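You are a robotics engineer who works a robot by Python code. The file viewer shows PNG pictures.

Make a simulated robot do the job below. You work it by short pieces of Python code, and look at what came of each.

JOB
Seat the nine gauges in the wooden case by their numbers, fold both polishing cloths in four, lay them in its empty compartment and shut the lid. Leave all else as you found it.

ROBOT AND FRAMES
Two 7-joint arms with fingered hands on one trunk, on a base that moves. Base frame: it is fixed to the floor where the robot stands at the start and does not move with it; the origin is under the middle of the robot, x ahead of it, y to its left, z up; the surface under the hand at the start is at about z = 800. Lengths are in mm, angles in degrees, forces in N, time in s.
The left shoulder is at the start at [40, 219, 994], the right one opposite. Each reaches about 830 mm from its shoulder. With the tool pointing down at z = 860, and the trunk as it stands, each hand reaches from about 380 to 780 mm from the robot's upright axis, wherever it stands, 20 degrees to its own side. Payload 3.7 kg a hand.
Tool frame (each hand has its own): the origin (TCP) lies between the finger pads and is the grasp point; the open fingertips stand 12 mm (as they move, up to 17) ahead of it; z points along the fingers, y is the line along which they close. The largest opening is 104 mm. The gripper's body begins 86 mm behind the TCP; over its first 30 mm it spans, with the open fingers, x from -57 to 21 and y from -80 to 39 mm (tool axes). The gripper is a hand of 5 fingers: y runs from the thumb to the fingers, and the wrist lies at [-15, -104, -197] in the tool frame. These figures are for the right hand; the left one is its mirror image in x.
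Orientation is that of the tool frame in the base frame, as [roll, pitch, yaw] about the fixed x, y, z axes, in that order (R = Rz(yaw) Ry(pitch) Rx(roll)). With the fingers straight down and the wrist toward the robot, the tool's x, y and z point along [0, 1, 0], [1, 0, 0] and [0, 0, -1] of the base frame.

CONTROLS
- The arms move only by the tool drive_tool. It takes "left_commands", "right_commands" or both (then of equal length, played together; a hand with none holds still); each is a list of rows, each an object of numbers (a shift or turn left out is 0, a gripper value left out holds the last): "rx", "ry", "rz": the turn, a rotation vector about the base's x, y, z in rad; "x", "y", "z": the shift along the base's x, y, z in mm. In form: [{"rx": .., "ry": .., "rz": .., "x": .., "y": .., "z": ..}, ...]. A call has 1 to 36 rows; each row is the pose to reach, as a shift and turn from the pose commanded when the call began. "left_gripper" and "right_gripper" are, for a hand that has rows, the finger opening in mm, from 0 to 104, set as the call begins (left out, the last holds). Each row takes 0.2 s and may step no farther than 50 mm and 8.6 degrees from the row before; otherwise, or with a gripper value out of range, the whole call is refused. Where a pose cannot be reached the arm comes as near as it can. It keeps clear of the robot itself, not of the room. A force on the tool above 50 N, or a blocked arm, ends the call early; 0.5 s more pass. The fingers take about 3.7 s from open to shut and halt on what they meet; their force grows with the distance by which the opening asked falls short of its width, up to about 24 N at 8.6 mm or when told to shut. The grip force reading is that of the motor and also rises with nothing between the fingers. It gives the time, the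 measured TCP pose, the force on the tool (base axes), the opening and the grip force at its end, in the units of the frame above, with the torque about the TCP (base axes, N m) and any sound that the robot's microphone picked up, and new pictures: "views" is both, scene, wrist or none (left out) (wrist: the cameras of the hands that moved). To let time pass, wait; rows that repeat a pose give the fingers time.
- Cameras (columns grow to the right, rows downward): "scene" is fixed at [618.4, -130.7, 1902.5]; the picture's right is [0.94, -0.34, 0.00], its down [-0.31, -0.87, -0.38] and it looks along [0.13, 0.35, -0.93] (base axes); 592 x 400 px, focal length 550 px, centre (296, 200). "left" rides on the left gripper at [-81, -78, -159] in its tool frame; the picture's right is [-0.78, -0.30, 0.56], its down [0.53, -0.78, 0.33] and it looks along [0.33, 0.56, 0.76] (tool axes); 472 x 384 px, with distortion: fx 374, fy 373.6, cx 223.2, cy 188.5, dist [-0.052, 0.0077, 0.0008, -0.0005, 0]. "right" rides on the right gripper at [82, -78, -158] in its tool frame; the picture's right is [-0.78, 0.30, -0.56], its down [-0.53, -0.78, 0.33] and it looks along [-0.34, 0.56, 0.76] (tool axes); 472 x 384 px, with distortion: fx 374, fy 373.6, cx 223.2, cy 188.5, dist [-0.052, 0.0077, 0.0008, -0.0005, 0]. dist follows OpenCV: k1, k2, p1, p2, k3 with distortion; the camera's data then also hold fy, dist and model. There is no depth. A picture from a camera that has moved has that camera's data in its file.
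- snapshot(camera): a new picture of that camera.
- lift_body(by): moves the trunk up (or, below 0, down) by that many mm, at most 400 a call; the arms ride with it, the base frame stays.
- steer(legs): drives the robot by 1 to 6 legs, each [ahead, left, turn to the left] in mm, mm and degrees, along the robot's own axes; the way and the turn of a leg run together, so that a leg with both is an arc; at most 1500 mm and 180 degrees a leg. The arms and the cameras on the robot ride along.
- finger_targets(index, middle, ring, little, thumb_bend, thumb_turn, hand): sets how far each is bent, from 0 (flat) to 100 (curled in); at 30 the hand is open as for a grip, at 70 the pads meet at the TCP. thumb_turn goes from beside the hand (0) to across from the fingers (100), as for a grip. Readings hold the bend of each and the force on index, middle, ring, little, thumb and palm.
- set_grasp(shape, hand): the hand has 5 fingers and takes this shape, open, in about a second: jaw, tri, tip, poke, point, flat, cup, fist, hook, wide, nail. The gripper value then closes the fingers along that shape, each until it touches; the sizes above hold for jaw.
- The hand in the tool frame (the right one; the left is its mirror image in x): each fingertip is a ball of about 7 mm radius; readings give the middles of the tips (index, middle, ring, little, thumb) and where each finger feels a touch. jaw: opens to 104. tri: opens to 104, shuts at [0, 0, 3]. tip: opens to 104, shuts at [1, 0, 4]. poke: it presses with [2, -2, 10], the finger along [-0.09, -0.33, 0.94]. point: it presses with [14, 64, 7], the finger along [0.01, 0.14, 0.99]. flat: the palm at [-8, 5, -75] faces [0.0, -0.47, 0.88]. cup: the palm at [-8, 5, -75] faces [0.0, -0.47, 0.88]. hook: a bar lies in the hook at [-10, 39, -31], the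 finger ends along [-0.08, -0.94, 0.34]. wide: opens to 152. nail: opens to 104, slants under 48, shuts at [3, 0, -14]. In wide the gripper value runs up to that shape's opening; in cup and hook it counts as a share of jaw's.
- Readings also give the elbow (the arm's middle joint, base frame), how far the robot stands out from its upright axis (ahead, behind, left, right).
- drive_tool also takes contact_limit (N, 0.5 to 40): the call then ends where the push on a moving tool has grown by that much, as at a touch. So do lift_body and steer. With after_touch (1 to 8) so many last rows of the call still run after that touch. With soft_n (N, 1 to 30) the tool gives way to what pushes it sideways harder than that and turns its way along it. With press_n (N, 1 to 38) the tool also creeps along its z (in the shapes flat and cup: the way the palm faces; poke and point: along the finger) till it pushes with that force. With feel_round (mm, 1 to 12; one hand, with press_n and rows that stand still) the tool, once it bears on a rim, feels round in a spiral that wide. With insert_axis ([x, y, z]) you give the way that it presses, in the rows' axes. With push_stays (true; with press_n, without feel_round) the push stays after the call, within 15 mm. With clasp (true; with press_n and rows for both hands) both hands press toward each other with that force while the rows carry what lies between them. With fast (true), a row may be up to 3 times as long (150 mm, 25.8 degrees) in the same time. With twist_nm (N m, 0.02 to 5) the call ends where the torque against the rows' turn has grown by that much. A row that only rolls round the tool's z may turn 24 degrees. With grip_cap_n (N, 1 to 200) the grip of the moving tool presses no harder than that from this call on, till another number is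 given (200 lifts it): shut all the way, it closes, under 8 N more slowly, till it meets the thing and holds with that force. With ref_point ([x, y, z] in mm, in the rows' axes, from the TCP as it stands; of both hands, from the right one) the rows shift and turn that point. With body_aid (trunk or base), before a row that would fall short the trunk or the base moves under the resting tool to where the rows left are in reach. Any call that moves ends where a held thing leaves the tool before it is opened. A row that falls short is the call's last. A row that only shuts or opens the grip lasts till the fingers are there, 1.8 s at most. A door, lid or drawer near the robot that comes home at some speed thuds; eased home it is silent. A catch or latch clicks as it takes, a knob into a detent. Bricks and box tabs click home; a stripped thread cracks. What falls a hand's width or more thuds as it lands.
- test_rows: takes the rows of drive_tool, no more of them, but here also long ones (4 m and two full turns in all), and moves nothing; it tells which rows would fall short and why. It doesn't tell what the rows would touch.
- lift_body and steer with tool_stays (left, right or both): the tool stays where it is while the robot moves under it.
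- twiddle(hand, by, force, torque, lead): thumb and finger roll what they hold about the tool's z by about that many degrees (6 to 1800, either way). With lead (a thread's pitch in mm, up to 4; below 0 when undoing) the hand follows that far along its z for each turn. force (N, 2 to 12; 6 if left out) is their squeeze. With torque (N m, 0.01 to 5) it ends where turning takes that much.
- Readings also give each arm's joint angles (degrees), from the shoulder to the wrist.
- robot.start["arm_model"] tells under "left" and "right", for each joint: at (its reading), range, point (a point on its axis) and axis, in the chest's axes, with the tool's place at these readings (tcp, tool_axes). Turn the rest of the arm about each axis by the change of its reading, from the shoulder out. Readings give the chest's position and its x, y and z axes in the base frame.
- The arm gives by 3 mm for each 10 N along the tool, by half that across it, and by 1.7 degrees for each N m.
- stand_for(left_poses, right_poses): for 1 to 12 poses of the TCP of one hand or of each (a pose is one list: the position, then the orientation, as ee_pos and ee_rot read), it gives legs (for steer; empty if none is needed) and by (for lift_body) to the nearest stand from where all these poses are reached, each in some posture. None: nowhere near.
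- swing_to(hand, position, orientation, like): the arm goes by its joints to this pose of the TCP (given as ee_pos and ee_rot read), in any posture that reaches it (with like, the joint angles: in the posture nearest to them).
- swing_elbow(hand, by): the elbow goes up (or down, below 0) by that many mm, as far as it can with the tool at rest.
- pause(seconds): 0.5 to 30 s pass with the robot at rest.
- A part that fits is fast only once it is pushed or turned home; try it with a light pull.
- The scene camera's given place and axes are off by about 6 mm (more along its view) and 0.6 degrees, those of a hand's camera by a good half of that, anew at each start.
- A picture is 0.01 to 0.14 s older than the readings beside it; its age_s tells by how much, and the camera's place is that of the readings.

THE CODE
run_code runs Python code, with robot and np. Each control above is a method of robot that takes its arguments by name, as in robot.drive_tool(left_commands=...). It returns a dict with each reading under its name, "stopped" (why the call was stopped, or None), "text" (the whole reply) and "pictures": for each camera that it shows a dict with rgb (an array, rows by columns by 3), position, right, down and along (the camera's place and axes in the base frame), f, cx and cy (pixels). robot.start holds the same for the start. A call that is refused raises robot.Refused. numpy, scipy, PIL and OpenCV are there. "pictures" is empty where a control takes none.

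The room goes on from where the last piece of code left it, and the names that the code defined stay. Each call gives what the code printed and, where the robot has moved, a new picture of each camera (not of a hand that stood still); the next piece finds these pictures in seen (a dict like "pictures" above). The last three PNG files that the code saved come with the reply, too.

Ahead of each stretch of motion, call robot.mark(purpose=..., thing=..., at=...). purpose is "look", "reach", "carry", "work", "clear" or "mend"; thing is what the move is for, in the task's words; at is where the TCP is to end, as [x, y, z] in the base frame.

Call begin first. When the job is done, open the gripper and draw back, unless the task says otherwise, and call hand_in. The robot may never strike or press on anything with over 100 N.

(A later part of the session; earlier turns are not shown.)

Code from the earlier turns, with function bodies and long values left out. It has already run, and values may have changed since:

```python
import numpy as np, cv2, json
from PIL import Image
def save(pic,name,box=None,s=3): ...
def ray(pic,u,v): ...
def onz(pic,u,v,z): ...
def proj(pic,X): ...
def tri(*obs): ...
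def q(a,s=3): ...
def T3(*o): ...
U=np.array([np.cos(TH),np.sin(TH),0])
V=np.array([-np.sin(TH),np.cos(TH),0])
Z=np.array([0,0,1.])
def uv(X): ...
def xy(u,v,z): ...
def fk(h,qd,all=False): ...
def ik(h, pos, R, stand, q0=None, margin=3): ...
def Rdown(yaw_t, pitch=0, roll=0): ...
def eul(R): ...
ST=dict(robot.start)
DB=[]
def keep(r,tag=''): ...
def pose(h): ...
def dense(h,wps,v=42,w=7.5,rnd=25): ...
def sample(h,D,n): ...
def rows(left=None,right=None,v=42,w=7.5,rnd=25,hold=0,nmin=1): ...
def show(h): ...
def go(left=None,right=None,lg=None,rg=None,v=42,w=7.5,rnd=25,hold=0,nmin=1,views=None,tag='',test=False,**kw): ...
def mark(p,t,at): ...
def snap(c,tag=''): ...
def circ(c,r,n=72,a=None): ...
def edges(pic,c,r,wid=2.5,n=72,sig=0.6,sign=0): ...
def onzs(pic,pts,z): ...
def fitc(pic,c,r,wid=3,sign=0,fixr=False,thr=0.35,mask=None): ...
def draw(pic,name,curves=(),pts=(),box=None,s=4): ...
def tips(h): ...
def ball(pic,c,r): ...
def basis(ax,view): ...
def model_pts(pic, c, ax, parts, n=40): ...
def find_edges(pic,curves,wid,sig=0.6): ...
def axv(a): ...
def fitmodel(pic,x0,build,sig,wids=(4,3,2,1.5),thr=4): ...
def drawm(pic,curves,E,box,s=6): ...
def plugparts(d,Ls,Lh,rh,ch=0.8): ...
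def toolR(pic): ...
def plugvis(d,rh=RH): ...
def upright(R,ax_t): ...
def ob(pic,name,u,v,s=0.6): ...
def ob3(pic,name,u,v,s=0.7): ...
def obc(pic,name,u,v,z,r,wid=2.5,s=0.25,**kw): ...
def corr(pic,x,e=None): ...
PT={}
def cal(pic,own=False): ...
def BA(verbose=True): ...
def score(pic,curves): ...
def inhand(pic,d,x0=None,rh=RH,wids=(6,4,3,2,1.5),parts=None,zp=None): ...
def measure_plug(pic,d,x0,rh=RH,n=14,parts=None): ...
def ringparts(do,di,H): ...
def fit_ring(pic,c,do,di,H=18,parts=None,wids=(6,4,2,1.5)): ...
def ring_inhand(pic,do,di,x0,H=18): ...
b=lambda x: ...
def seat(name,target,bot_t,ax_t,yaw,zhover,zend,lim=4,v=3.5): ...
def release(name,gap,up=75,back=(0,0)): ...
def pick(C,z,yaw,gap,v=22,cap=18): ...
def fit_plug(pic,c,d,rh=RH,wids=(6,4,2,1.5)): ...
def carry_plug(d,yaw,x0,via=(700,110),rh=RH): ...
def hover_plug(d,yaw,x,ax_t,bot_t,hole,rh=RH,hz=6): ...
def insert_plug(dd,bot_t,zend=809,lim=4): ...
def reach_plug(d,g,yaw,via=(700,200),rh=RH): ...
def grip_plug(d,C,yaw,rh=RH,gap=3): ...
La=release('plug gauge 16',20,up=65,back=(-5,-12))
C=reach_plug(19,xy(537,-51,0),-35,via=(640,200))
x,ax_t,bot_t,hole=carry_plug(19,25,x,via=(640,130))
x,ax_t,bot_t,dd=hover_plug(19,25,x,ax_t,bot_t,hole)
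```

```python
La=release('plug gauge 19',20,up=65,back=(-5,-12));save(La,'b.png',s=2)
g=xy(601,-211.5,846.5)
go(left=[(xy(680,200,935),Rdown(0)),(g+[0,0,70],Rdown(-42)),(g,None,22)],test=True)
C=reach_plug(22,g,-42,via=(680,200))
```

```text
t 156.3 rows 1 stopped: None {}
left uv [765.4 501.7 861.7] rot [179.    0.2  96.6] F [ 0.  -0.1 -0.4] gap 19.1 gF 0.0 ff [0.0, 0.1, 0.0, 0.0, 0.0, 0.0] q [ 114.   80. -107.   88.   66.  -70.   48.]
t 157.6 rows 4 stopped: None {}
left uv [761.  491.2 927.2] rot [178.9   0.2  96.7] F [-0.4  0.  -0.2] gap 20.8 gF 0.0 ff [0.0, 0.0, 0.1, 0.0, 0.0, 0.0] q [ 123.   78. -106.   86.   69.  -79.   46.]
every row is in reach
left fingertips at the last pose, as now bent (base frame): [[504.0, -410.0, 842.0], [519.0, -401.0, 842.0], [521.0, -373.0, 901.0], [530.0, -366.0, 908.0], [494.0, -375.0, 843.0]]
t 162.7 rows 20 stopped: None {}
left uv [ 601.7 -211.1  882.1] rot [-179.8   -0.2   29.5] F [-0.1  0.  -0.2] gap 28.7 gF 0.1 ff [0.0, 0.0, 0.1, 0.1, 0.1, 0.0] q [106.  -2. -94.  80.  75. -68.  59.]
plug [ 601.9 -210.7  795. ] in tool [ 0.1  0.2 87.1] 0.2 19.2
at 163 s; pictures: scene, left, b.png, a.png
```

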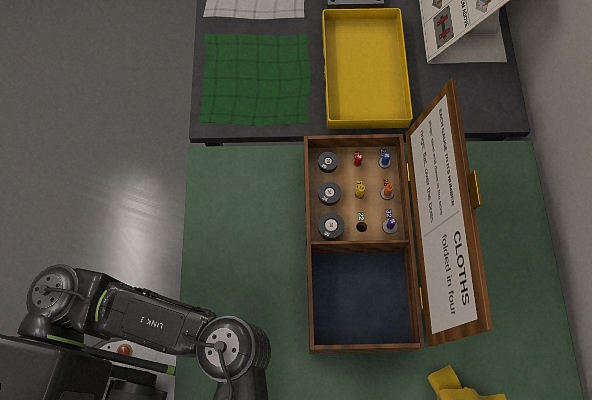

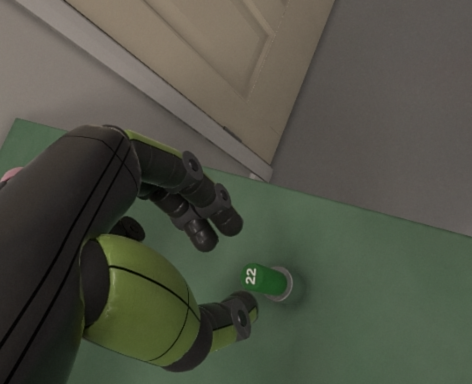

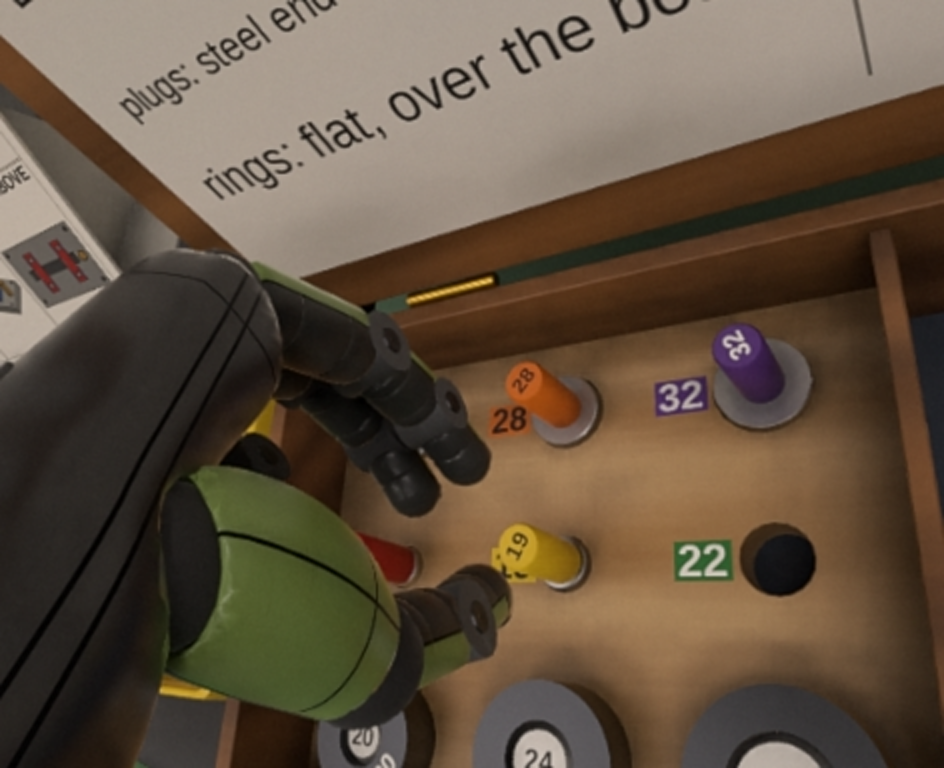

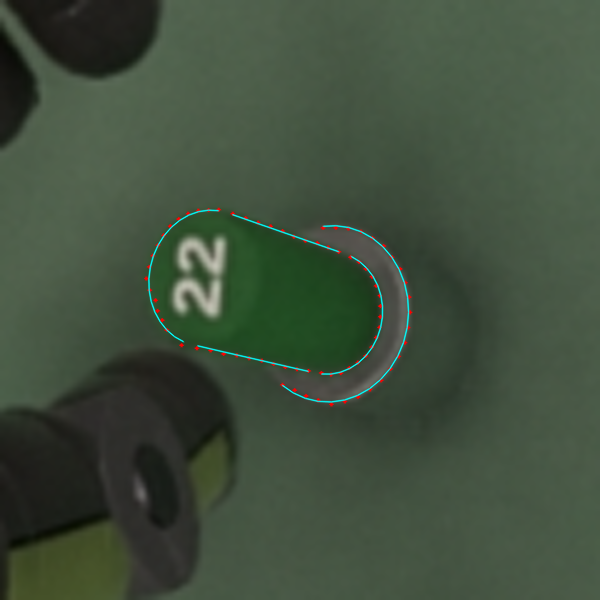

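```python
x=grip_plug(22,C,-42);x[2]-=1.1
assert ST['left_finger forces'][4]>4
x,ax_t,bot_t,hole=carry_plug(22,20,x,via=(690,110))
```

```text
t 164.0 rows 4 stopped: None {}
left uv [ 601.5 -209.8  846.6] rot [-180.     0.1   29.4] F [-0.3  0.4 -0.2] gap 28.7 gF 0.1 ff [0.0, 0.0, 0.1, 0.0, 0.0, 0.0] q [100.  -1. -93.  82.  69. -67.  60.]
plug [ 601.6 -210.8  795. ] in tool [-0.7  0.8 51.6] 0.28 16.8
err [ 0.1 -0.   0. ]
t 166.2 rows 6 stopped: None {}
left uv [ 601.4 -209.8  846.3] rot [-180.     0.1   29.4] F [-0.4  0.2  0.1] gap 9.9 gF 9.3 ff [3.0, 5.0, 0.0, 0.1, 7.7, 0.0] q [100.  -1. -93.  82.  69. -67.  61.]
[[-8.0, 9.9, 2.8], [9.5, 9.8, 3.9], [25.1, -6.1, -64.0], [37.2, -6.8, -69.0], [0.4, -13.6, 2.8]] [[-4.7, 6.3, 2.8], [6.1, 6.5, 3.6], None, None, [0.3, -7.3, 3.4]]
t 171.4 rows 20 stopped: None {}
left uv [768.5 430.  940.6] rot [179.7  -0.3  91.5] F [-0.2  0.1 -1.2] gap 9.2 gF 14.0 ff [4.4, 8.3, 0.1, 0.0, 11.4, 0.0] q [113.  72. -92.  89.  68. -84.  47.]
[[-8.6, 10.6, 2.9], [9.5, 9.8, 3.9], [24.2, -4.0, -65.0], [36.9, -5.4, -70.8], [-0.2, -12.1, 1.9]]
grip [-1.01, 0.83, 4.6, 0.01, 0.02] score 19.7 res 0.25 lean (u,v) deg [0.8 0.9] bottom [768.9 428.6 890.2]
hole [767.6 429.7 832.4] [-0.5  0.1  0. ] 11.33043808334363 0.07028564518588531
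at 171 s; pictures: scene, left, c.png, a.png
```

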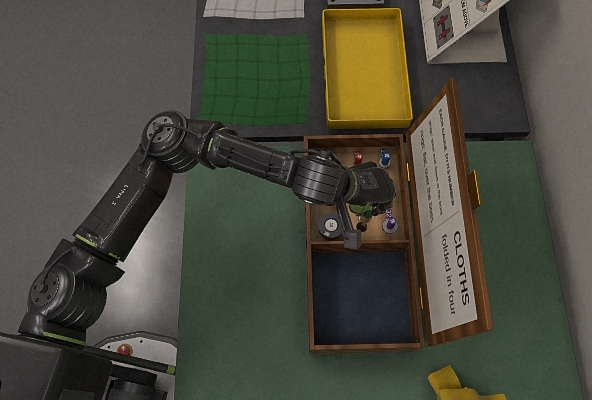

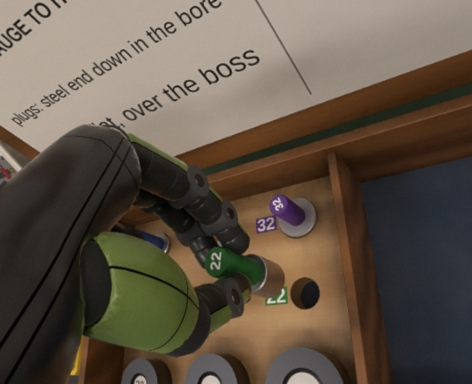

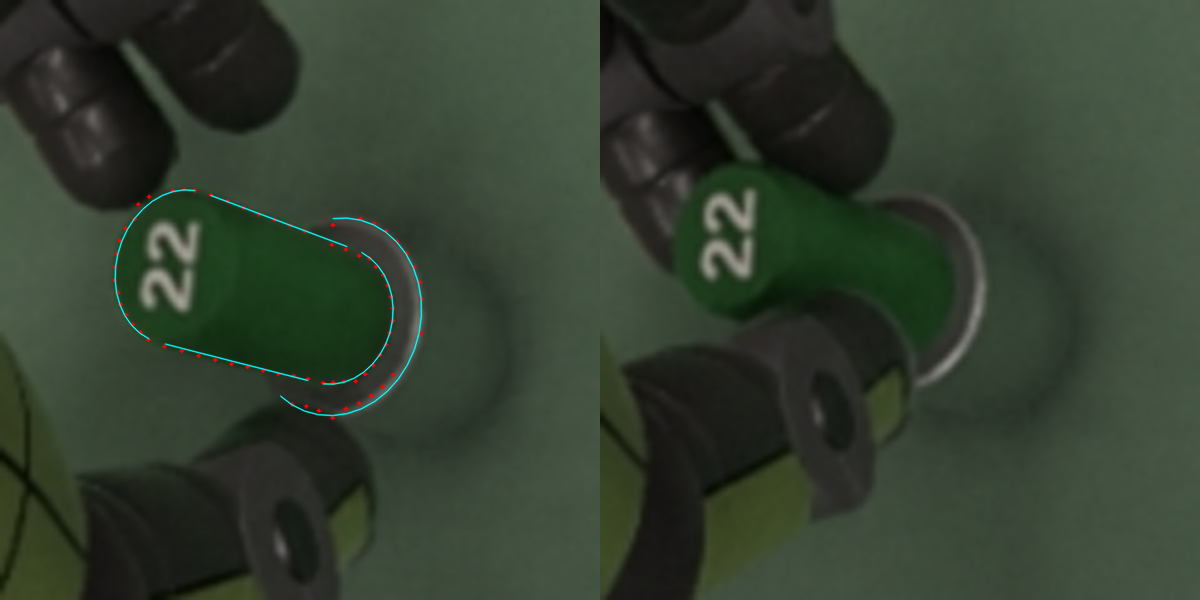

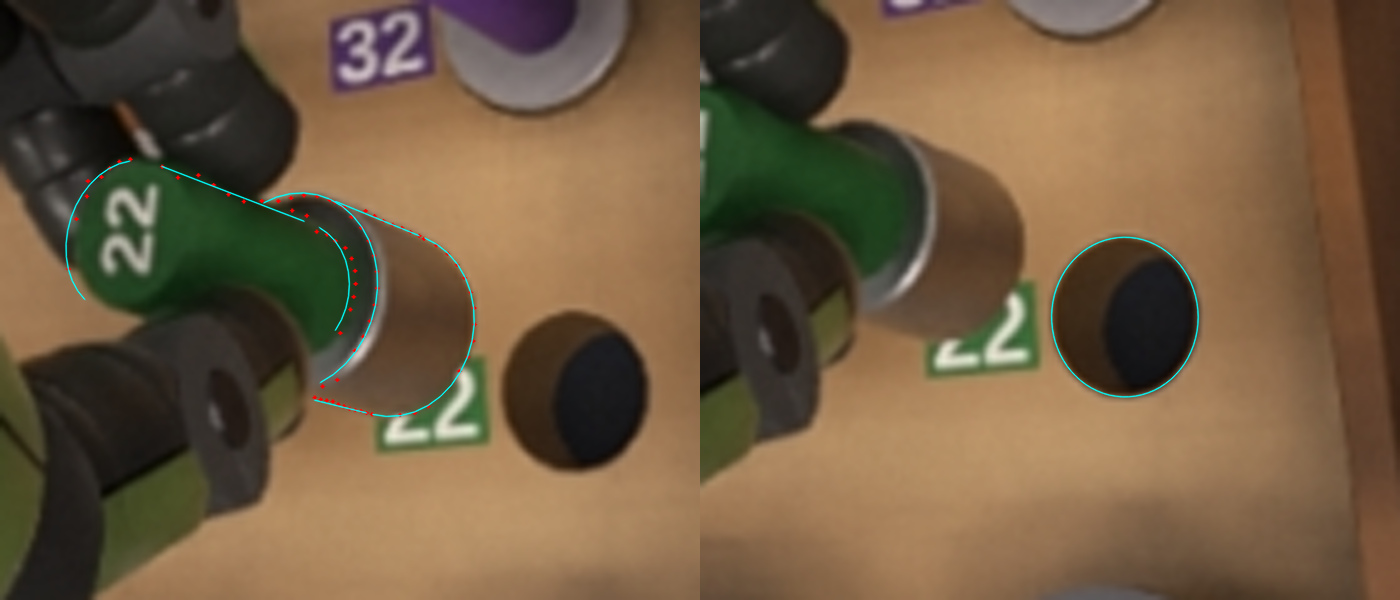

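```python
x,ax_t,bot_t,dd=hover_plug(22,20,x,ax_t,bot_t,hole)
if np.linalg.norm(dd)<2.5: insert_plug(dd+xy(0.2,0.4,0),bot_t,zend=810)
```

```text
t 172.7 rows 5 stopped: None {}
left uv [766.  429.4 888.6] rot [178.6  -0.4  91.5] F [-0.2  0.1 -0.6] gap 9.2 gF 13.8 ff [4.4, 8.3, 0.1, 0.1, 11.4, 0.0] q [107.  76. -94.  94.  65. -78.  52.]
grip [-0.89, 0.89, 4.6, 0.02, 0.03] score 15.7 res 0.3 lean (u,v) deg [0.  0.7] bottom [767.3 428.4 838.2]
hole now [767.4 429.3 832.4] shift [ 0.1  1.  -0. ]
t 175.2 rows 10 stopped: None {}
left uv [766.2 430.9 861.4] rot [178.5  -0.3  91.5] F [-0.4  0.4  0.9] gap 9.2 gF 14.0 ff [3.5, 8.2, 0.1, 0.0, 11.2, 0.1] q [107.  77. -99.  95.  64. -73.  54.]
bottom now [767.5 429.8 811. ] [[-8.8, 9.3, 3.3], [9.5, 9.8, 3.9], [24.2, -4.0, -65.0], [36.9, -5.4, -70.8], [-0.2, -12.1, 1.9]]
at 175 s; pictures: scene, left, a.png, b.png
```

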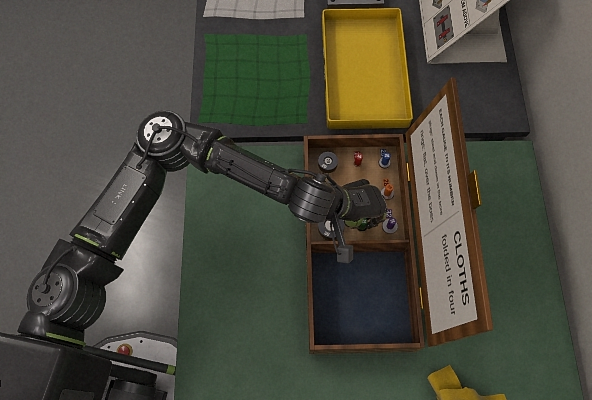

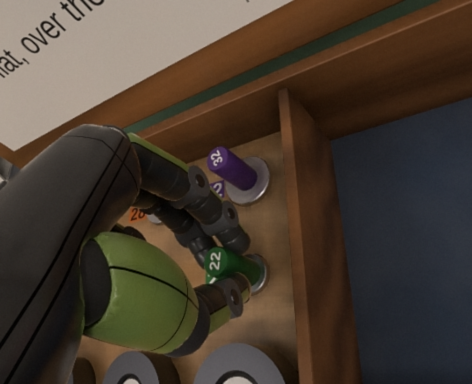

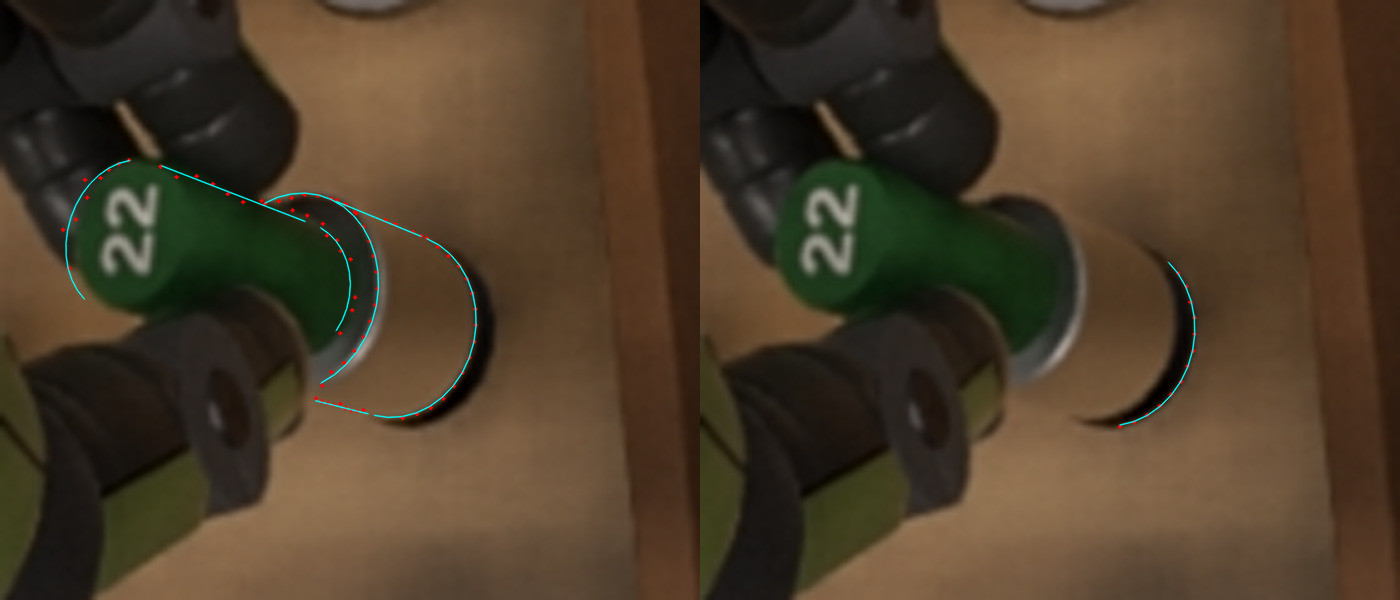

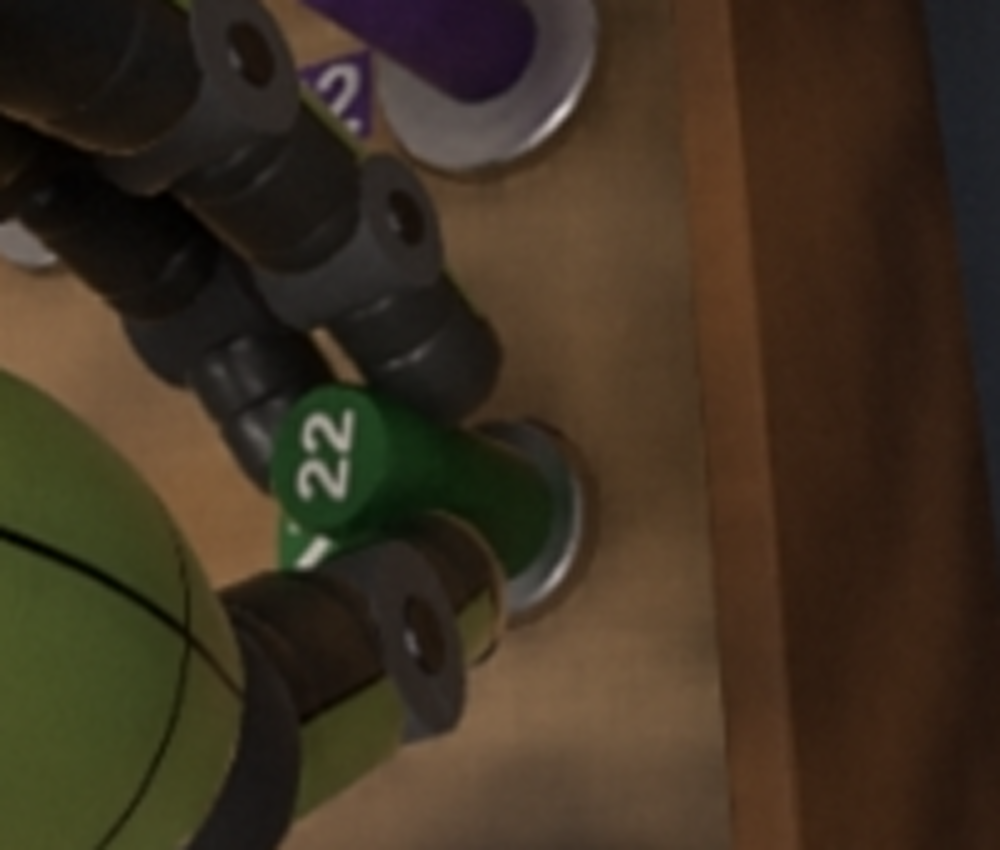

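```python
La=release('plug gauge 22',20,up=70,back=(-5,-12))
print([(p['id'],p['cam'][0],p['tag']) for p in DB])
def tagged(t,cam='left'): return [p for p in DB if p['tag']==t and p['cam']==cam][-1]
save(tagged('over p16'),'a.png',(60,30,440,384),s=4)
save(tagged('over r24'),'b.png',(80,0,320,260),s=5)
save(La,'c.png',s=2)
```

```text
t 176.5 rows 1 stopped: None {}
left uv [766.  430.9 860.8] rot [178.6  -0.4  91.5] F [-0.5  0.2  0. ] gap 21.1 gF 0.1 ff [0.0, 0.0, 0.0, 0.1, 0.0, 0.0] q [107.  77. -99.  95.  64. -73.  54.]
t 177.9 rows 4 stopped: None {}
left uv [761.3 419.2 931. ] rot [178.6  -0.3  91.5] F [-0.4 -0.3  0.2] gap 21.4 gF 0.1 ff [0.1, 0.0, 0.0, 0.1, 0.0, 0.1] q [112.  74. -93.  93.  67. -84.  51.]
[(0, 's', 'start'), (1, 'r', 'start'), (2, 'l', 'start'), (3, 's', 'over28'), (4, 'l', 'over28'), (5, 'l', 'at28'), (6, 'l', 'grip28'), (7, 'l', 'lift28'), (8, 's', 'steer'), (9, 'l', 'stand'), (10, 'r', 'stand'), (11, 's', 'over hole28'), (12, 'l', 'over hole28'), (13, 'l', 'near hole28'), (14, 'l', 'in hole28'), (15, 'l', 'rel28'), (16, 'l', 'after28'), (17, 'l', 'at r30'), (18, 'l', 'over b30'), (19, 'l', 'hover ring gauge 30'), (20, 'l', 'in ring gauge 30'), (21, 'l', 'after ring gauge 30'), (22, 'l', 'over r24'), (23, 'l', 'pre'), (24, 'l', 'grip'), (25, 'l', 'over b24'), (26, 'l', 'hover ring gauge 24'), (27, 'l', 'in ring gauge 24'), (28, 'l', 'after ring gauge 24'), (29, 'l', 'over r20'), (30, 'l', 'pre'), (31, 'l', 'grip'), (32, 'l', 'over b20'), (33, 'l', 'hover ring gauge 20'), (34, 'l', 'in ring gauge 20'), (35, 'l', 'after r20'), (36, 'r', 'over p25'), (37, 'l', 'over p25'), (38, 'l', 'pre25'), (39, 'l', 'grip25'), (40, 'l', 'over h25'), (41, 'l', 'near h25'), (42, 'l', 'in'), (43, 'l', 'after plug gauge 25'), (44, 'l', 'over p32'), (45, 'l', 'pre32'),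 (46, 'l', 'grip32'), (47, 'l', 'over h32'), (48, 'l', 'near h32'), (49, 'l', 'in'), (50, 'l', 'after plug gauge 32'), (51, 'l', 'over p16'), (52, 'l', 'pre16'), (53, 'l', 'grip16'), (54, 'l', 'over h16'), (55, 'l', 'near h16'), (56, 'l', 'in'), (57, 'l', 'in16'), (58, 'l', 'in16'), (59, 'l', 'after plug gauge 16'), (60, 'l', 'over p19'), (61, 'l', 'pre19'), (62, 'l', 'grip19'), (63, 'l', 'over h19'), (64, 'l', 'near h19'), (65, 'l', 'in'), (66, 'l', 'after plug gauge 19'), (67, 'l', 'over p22'), (68, 'l', 'pre22'), (69, 'l', 'grip22'), (70, 'l', 'over h22'), (71, 'l', 'near h22'), (72, 'l', 'in'), (73, 'l', 'after plug gauge 22')]
at 178 s; pictures: scene, left, a.png, b.png, c.png
```

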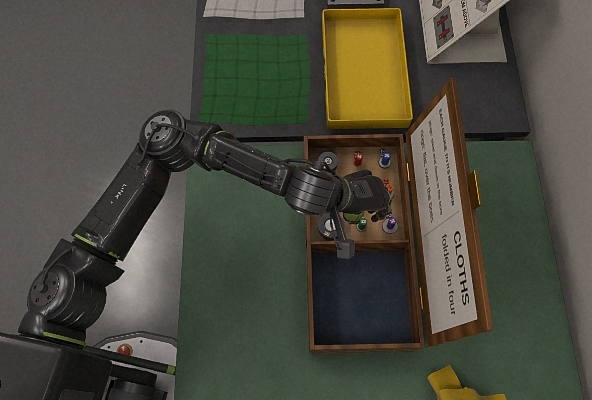

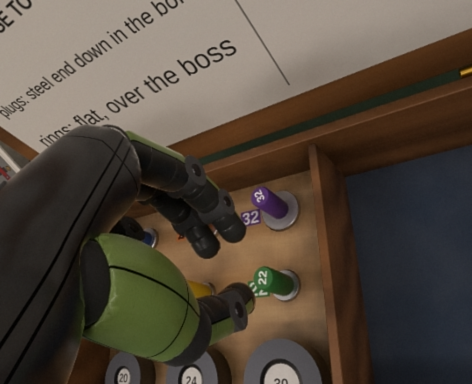

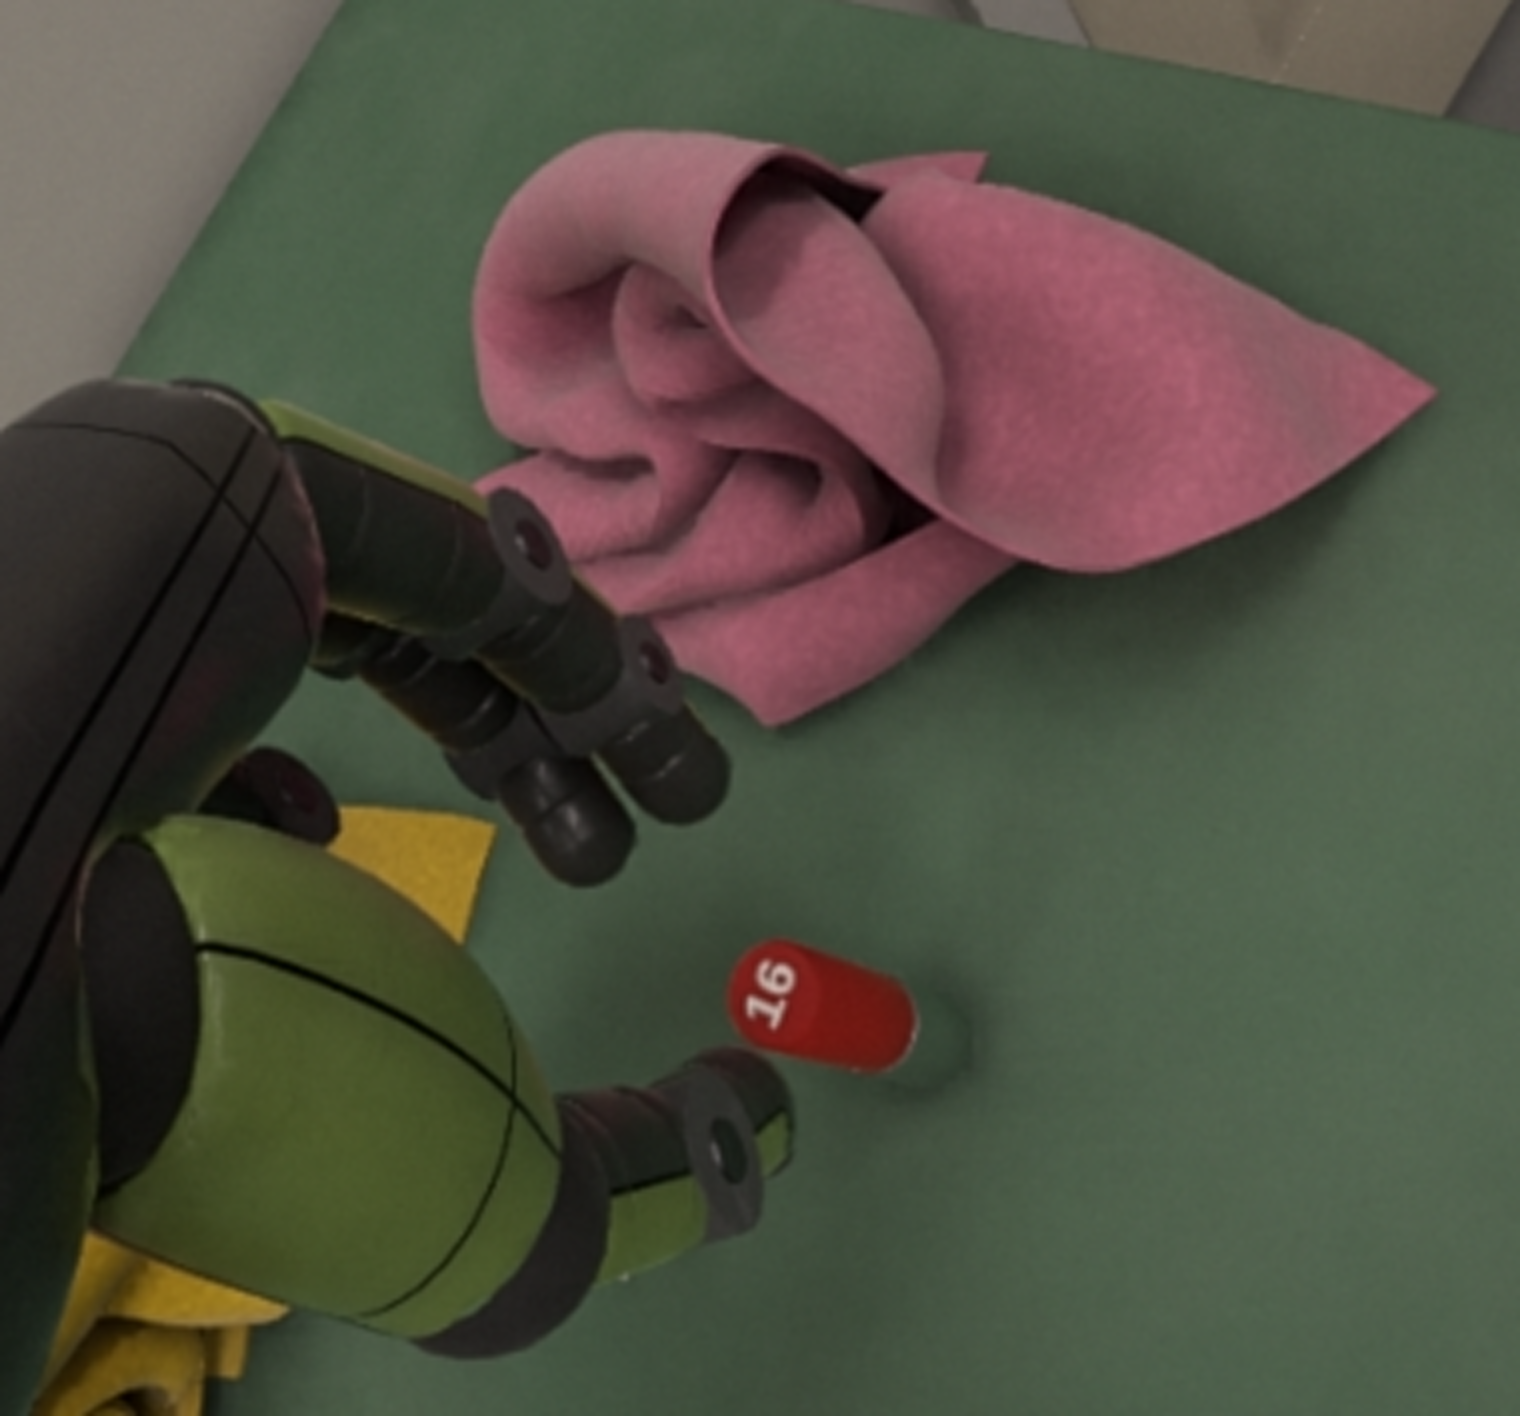

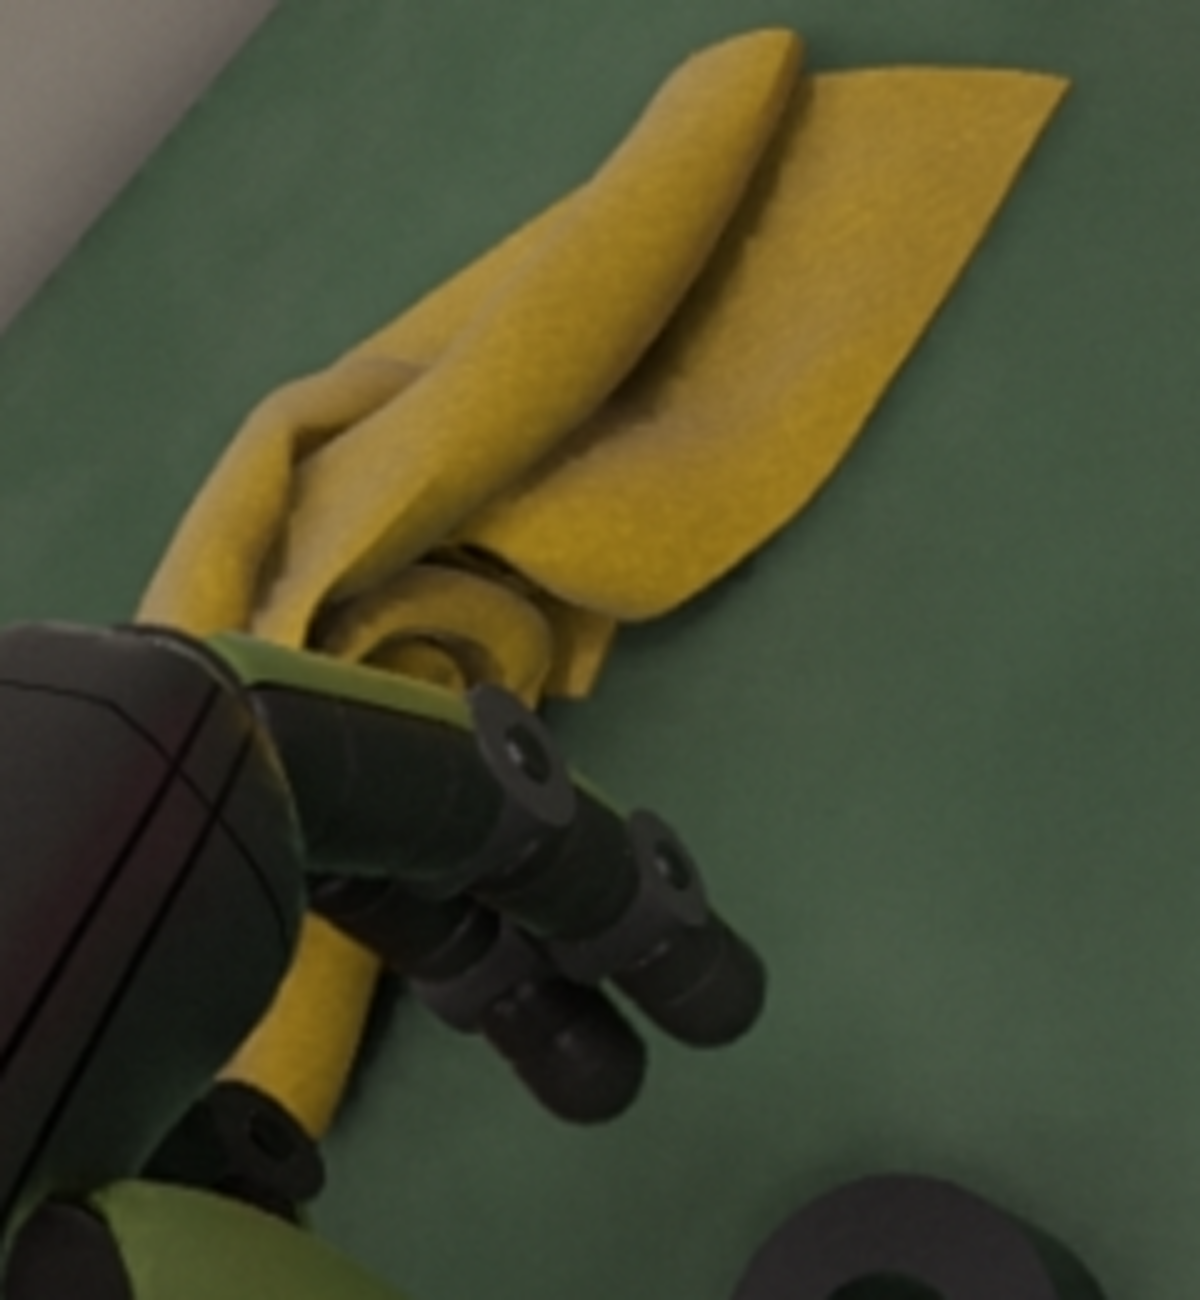

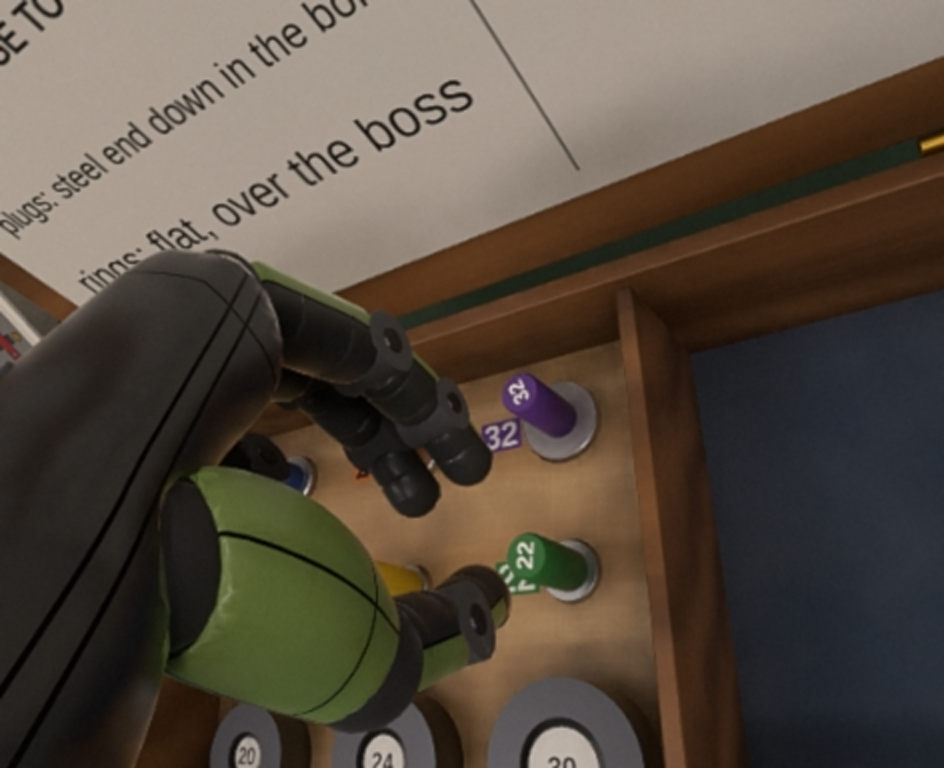

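```python
def own(i): return cal(DB[i],True)
def tr(*o):
    X,e=tri(*[(own(i),u,v) for i,u,v in o]);return uv(X),e
f51=lambda a,b:(51,60+q(a,4),30+q(b,4));f22=lambda a,b:(22,80+q(a,5),q(b,5));f3=lambda i,a,b:(i,q(a),q(b))
print('pink A',tr(f51(1437,392),f3(9,810,183),f3(10,369,458),(60,177,35),(38,181,92)))
print('pink B',tr(f51(987,151),f3(10,447,317),(38,132,56),(37,155,75)))
print('pink arch',tr(f51(770,150),f3(9,528,127)))
print('pink edge',tr(f51(1100,570),f3(9,650,252)), 'junction',tr(f51(940,510),f3(9,620,250),f3(10,298,297)))
print('yel A',tr(f22(1071,80),f51(496,824),f3(10,146,142),(17,76,52)))
print('yel mid',tr(f22(586,697),f51(240,1379)))
print('yel far',uv(PT['yc']))
def ortho(pic,box=(400,1100,-320,220),z=796,s=2):
    us=np.arange(box[1],box[0],-1/s);vs=np.arange(box[3],box[2],-1/s);UU,VV=np.meshgrid(us,vs,indexing='ij')
    X=UU[...,None]*U+VV[...,None]*V+z*Z;X=X.reshape(-1,3);p=proj(pic,X);dd=X-pic['position']
    bad=(dd@pic['along'])<0.55*np.linalg.norm(dd,axis=1);p[bad]=-99
    return cv2.remap(np.ascontiguousarray(pic['rgb']),p[:,0].reshape(UU.shape).astype(np.float32),p[:,1].reshape(UU.shape).astype(np.float32),cv2.INTER_CUBIC)
def grid(im,box,s=2,step=50,marks=()):
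    im=im.copy();ov=im.copy()
    for u in range(int(np.ceil(box[0]/step))*step,box[1]+1,step):
        y=int((box[1]-u)*s);cv2.line(ov,(0,y),(im.shape[1],y),(255,255,255),1)
    for v in range(int(np.ceil(box[2]/step))*step,box[3]+1,step):
        x=int((box[3]-v)*s);cv2.line(ov,(x,0),(x,im.shape[0]),(255,255,255),1)
    im=cv2.addWeighted(ov,.25,im,.75,0)
    for u in range(int(np.ceil(box[0]/step))*step,box[1]+1,step): cv2.putText(im,str(u),(2,int((box[1]-u)*s)-2),0,.45,(0,255,255),1,cv2.LINE_AA)
    for v in range(int(np.ceil(box[2]/step))*step,box[3]+1,step): cv2.putText(im,str(v),(int((box[3]-v)*s)+2,im.shape[0]-4),0,.45,(0,255,255),1,cv2.LINE_AA)
    for m in marks: cv2.circle(im,(int((box[3]-m[1])*s),int((box[1]-m[0])*s)),int(7*s),(0,255,255),1,cv2.LINE_AA)
    return im
def top(pics,name,box=(400,1100,-320,220),s=1.5,z=796,marks=()):
    Image.fromarray(np.hstack([grid(ortho(p,box,z,s),box,s,marks=marks) for p in pics])).save(name)
top([own(10),own(51)],'a.png',(760,1080,-320,-20),2.5)
top([own(1),own(22)],'b.png',(840,1100,-130,200),2.5)
```

```text
pink A (array([ 805.1, -229.6,  796.1]), [1.6, 0.4, 1.3, 0.6, 0.9])
pink B (array([ 911. , -249.4,  797.5]), [1.2, 1.7, 0.6, 0.1])
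pink arch (array([ 880.1, -200.4,  879. ]), [1.3, 1.3])
pink edge (array([ 812.1, -163.9,  854.6]), [3.1, 3.1]) junction (array([ 843. , -167.2,  844.7]), [1.0, 2.1, 1.2])
yel A (array([929.3, -74.7, 796.8]), [0.9, 1.6, 1.7, 0.4])
yel mid (array([907.1,  51.5, 799.3]), [0.9, 0.9])
yel far [926.4 154.3 796.9]
at 178 s; pictures: a.png, b.png
```

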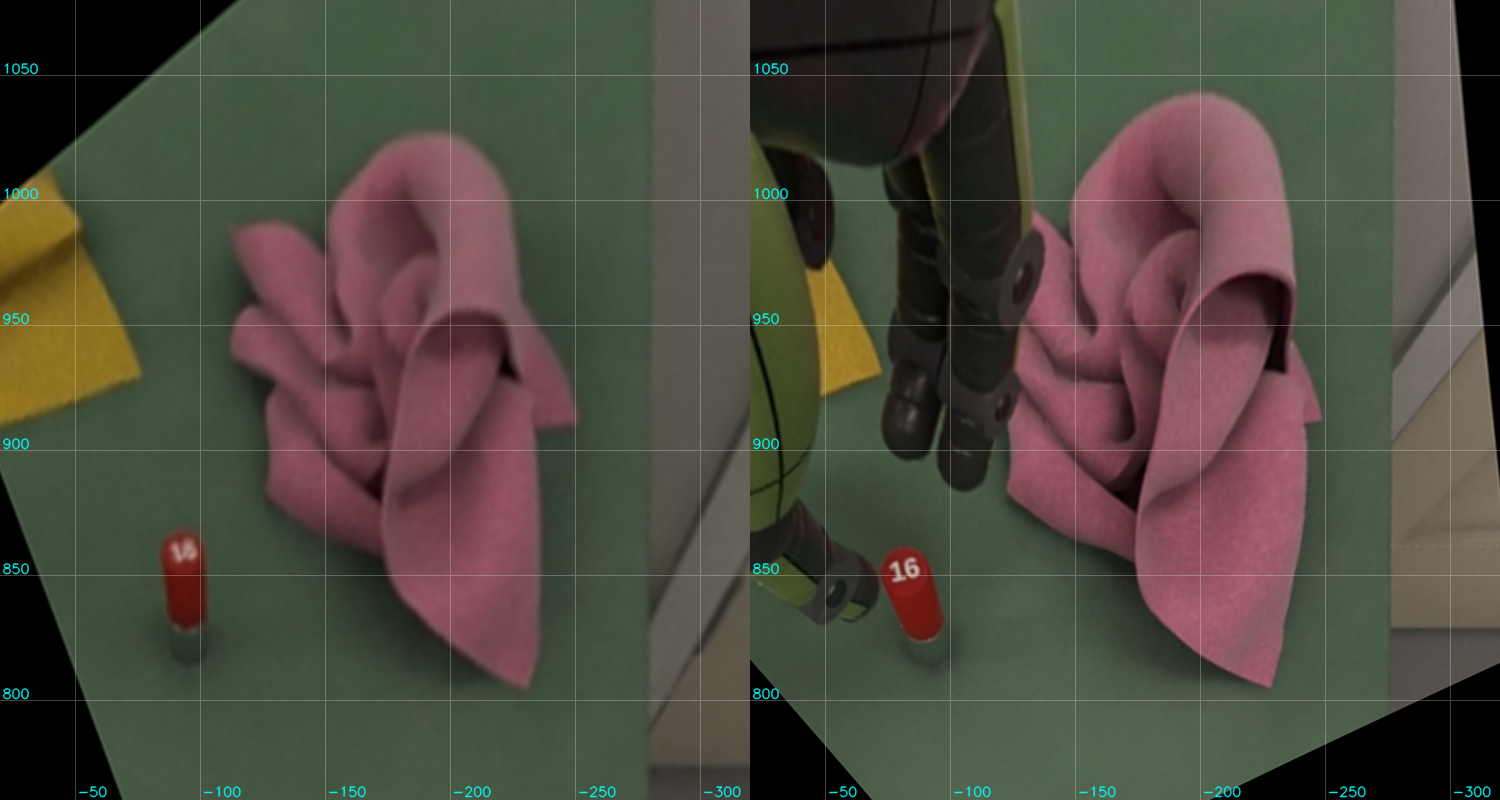

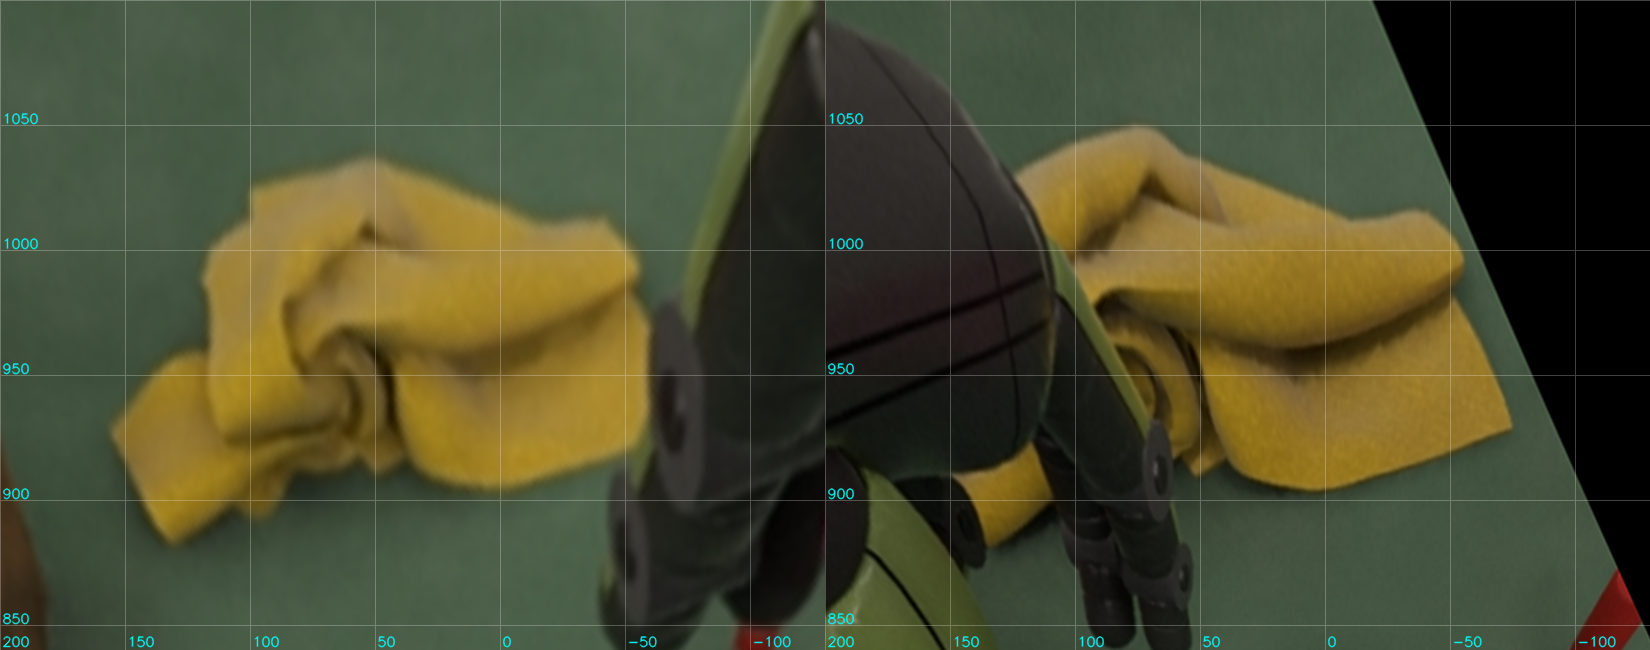

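```python
Sn=snap('scene','trunk');save(Sn,'a.png',(0,280,220,400),s=7)
def pl(p,R): return [float(a) for a in list(p)+list(eul(R))]
for uu in (930,980,1030,1080):
    r=robot.stand_for(left_poses=[pl(xy(uu,100,806),Rdown(-10))],right_poses=[pl(xy(uu,-150,806),Rdown(10))]);print(uu,r['text'])
print(ST['robot x, y, heading'],ST['stands out'],ST['chest position'])
Sc=cal(Sn)
for z in (400,600,800,1000,1100):print(z,[uv(onz(Sc,a,b,z)) for a,b in[(113,358),(155,375),(148,392)]])
```

```text
930 legs: [[225.0, 75.0, 0.0]]
by: 200.0
980 legs: [[225.0, 75.0, 0.0], [0.0, 0.0, 15.0]]
by: 100.0
1030 legs: [[675.0, -375.0, 0.0], [0.0, 0.0, 30.0]]
by: 0.0
1080 legs: [[675.0, -300.0, 0.0], [0.0, 0.0, 30.0]]
by: 100.0
[169.1, 4.1, -31.4] [560.0, 420.0, 580.0, 550.0] [168.2, 7.4, 995.4]
400 [array([142. , 223.9, 400. ]), array([256.5, 178.2, 400. ]), array([241.3, 136.4, 400. ])]
600 [array([206.7, 203.2, 600. ]), array([305.9, 163.6, 600. ]), array([292.8, 127.3, 600. ])]
800 [array([271.3, 182.5, 800. ]), array([355.4, 148.9, 800. ]), array([344.3, 118.2, 800. ])]
1000 [array([ 336. ,  161.8, 1000. ]), array([ 404.9,  134.3, 1000. ]), array([ 395.8,  109.1, 1000. ])]
1100 [array([ 368.3,  151.4, 1100. ]), array([ 429.6,  126.9, 1100. ]), array([ 421.5,  104.6, 1100. ])]
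at 178 s; pictures: scene, a.png
```

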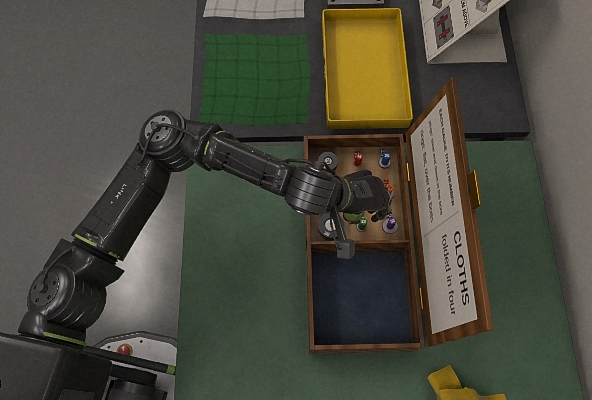

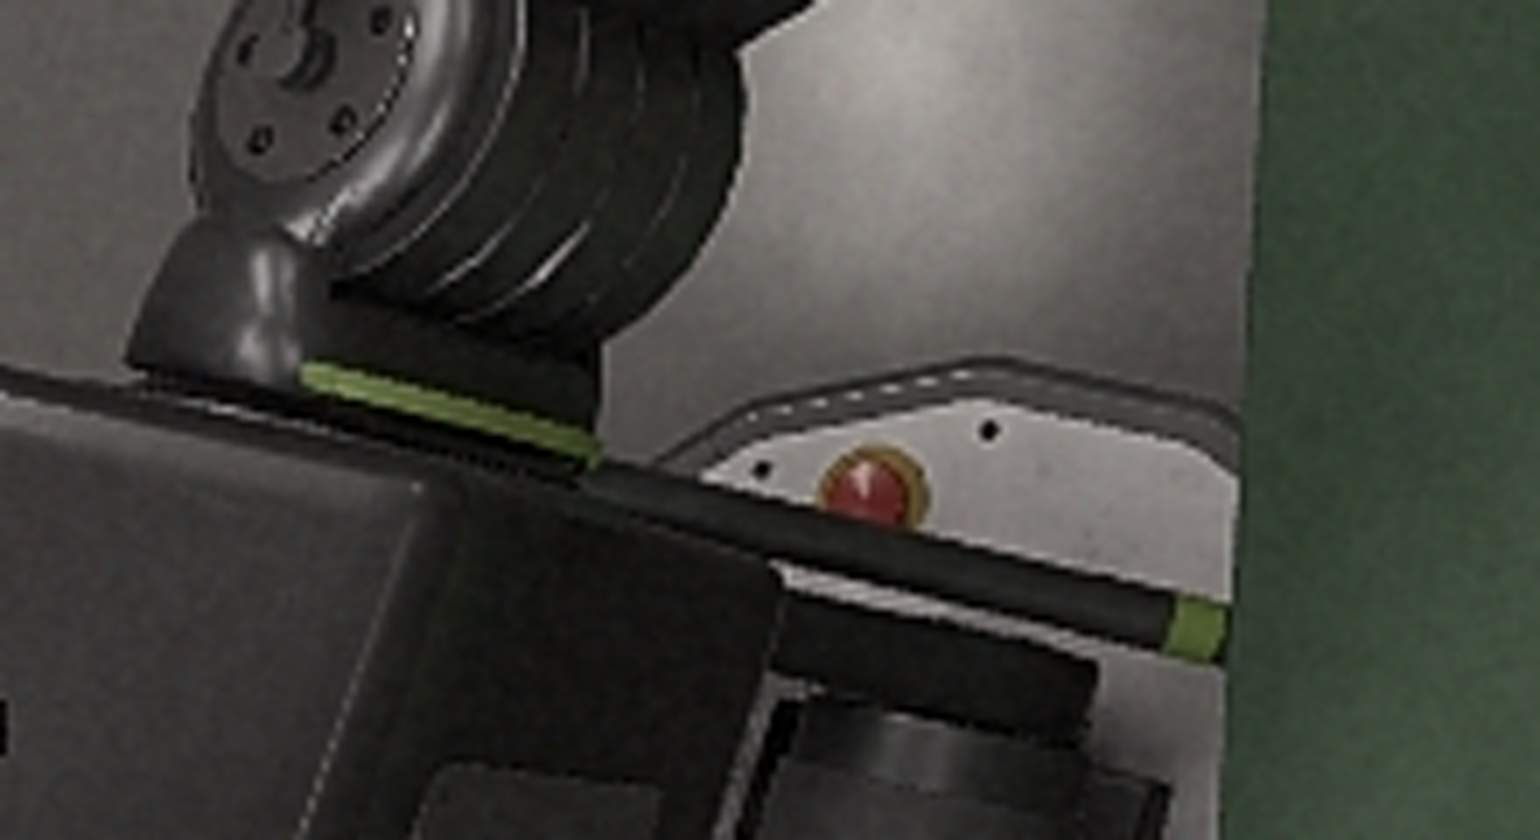

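```python
gA=xy(834,-208,806);mark('reach','pink polishing cloth, near corner',gA)
wl=[(xy(720,200,945),Rdown(0)),(xy(754,-208,900),Rdown(-27))]
go(left=wl,test=True)
go(left=wl,lg=32,rnd=35)
r=keep(robot.steer(legs=[[78,18,0]]),'steer2');print(r['stopped'],r['robot x, y, heading']);show('left');show('right')
La=snap('left','over pinkA');save(La,'a.png',s=3)
```

```text
every row is in reach
left fingertips at the last pose, as now bent (base frame): [[654.0, -454.0, 896.0], [668.0, -442.0, 896.0], [662.0, -414.0, 956.0], [669.0, -406.0, 962.0], [637.0, -424.0, 898.0]]
t 182.4 rows 17 stopped: None {}
left uv [ 754.  -208.7  899.9] rot [179.9  -0.2  44.8] F [-0.1  0.2  0. ] gap 28.7 gF 0.0 ff [0.1, 0.1, 0.0, 0.0, 0.1, 0.1] q [101. -15. -87.  33.  74. -68.  37.]
None [244.6, -24.6, -31.4]
left uv [ 832.4 -208.5  900.2] rot [179.9  -0.1  44.8] F [-0.6 -0.1 -0.1] gap 28.7 gF 0.0 ff [0.1, 0.1, 0.0, 0.0, 0.1, 0.0] q [101. -15. -87.  33.  74. -68.  38.]
right uv [ 577.6 -411.4 1130.7] rot [-180.    -0.2   46.7] F [-0.3 -0.2  0.2] gap 103.6 gF 0.0 ff [0.0, 0.0, 0.0, 0.1, 0.0, 0.1] q [ 138.   61.  -89.   87.  -91.  104. -145.]
at 184 s; pictures: scene, right, left, a.png
```

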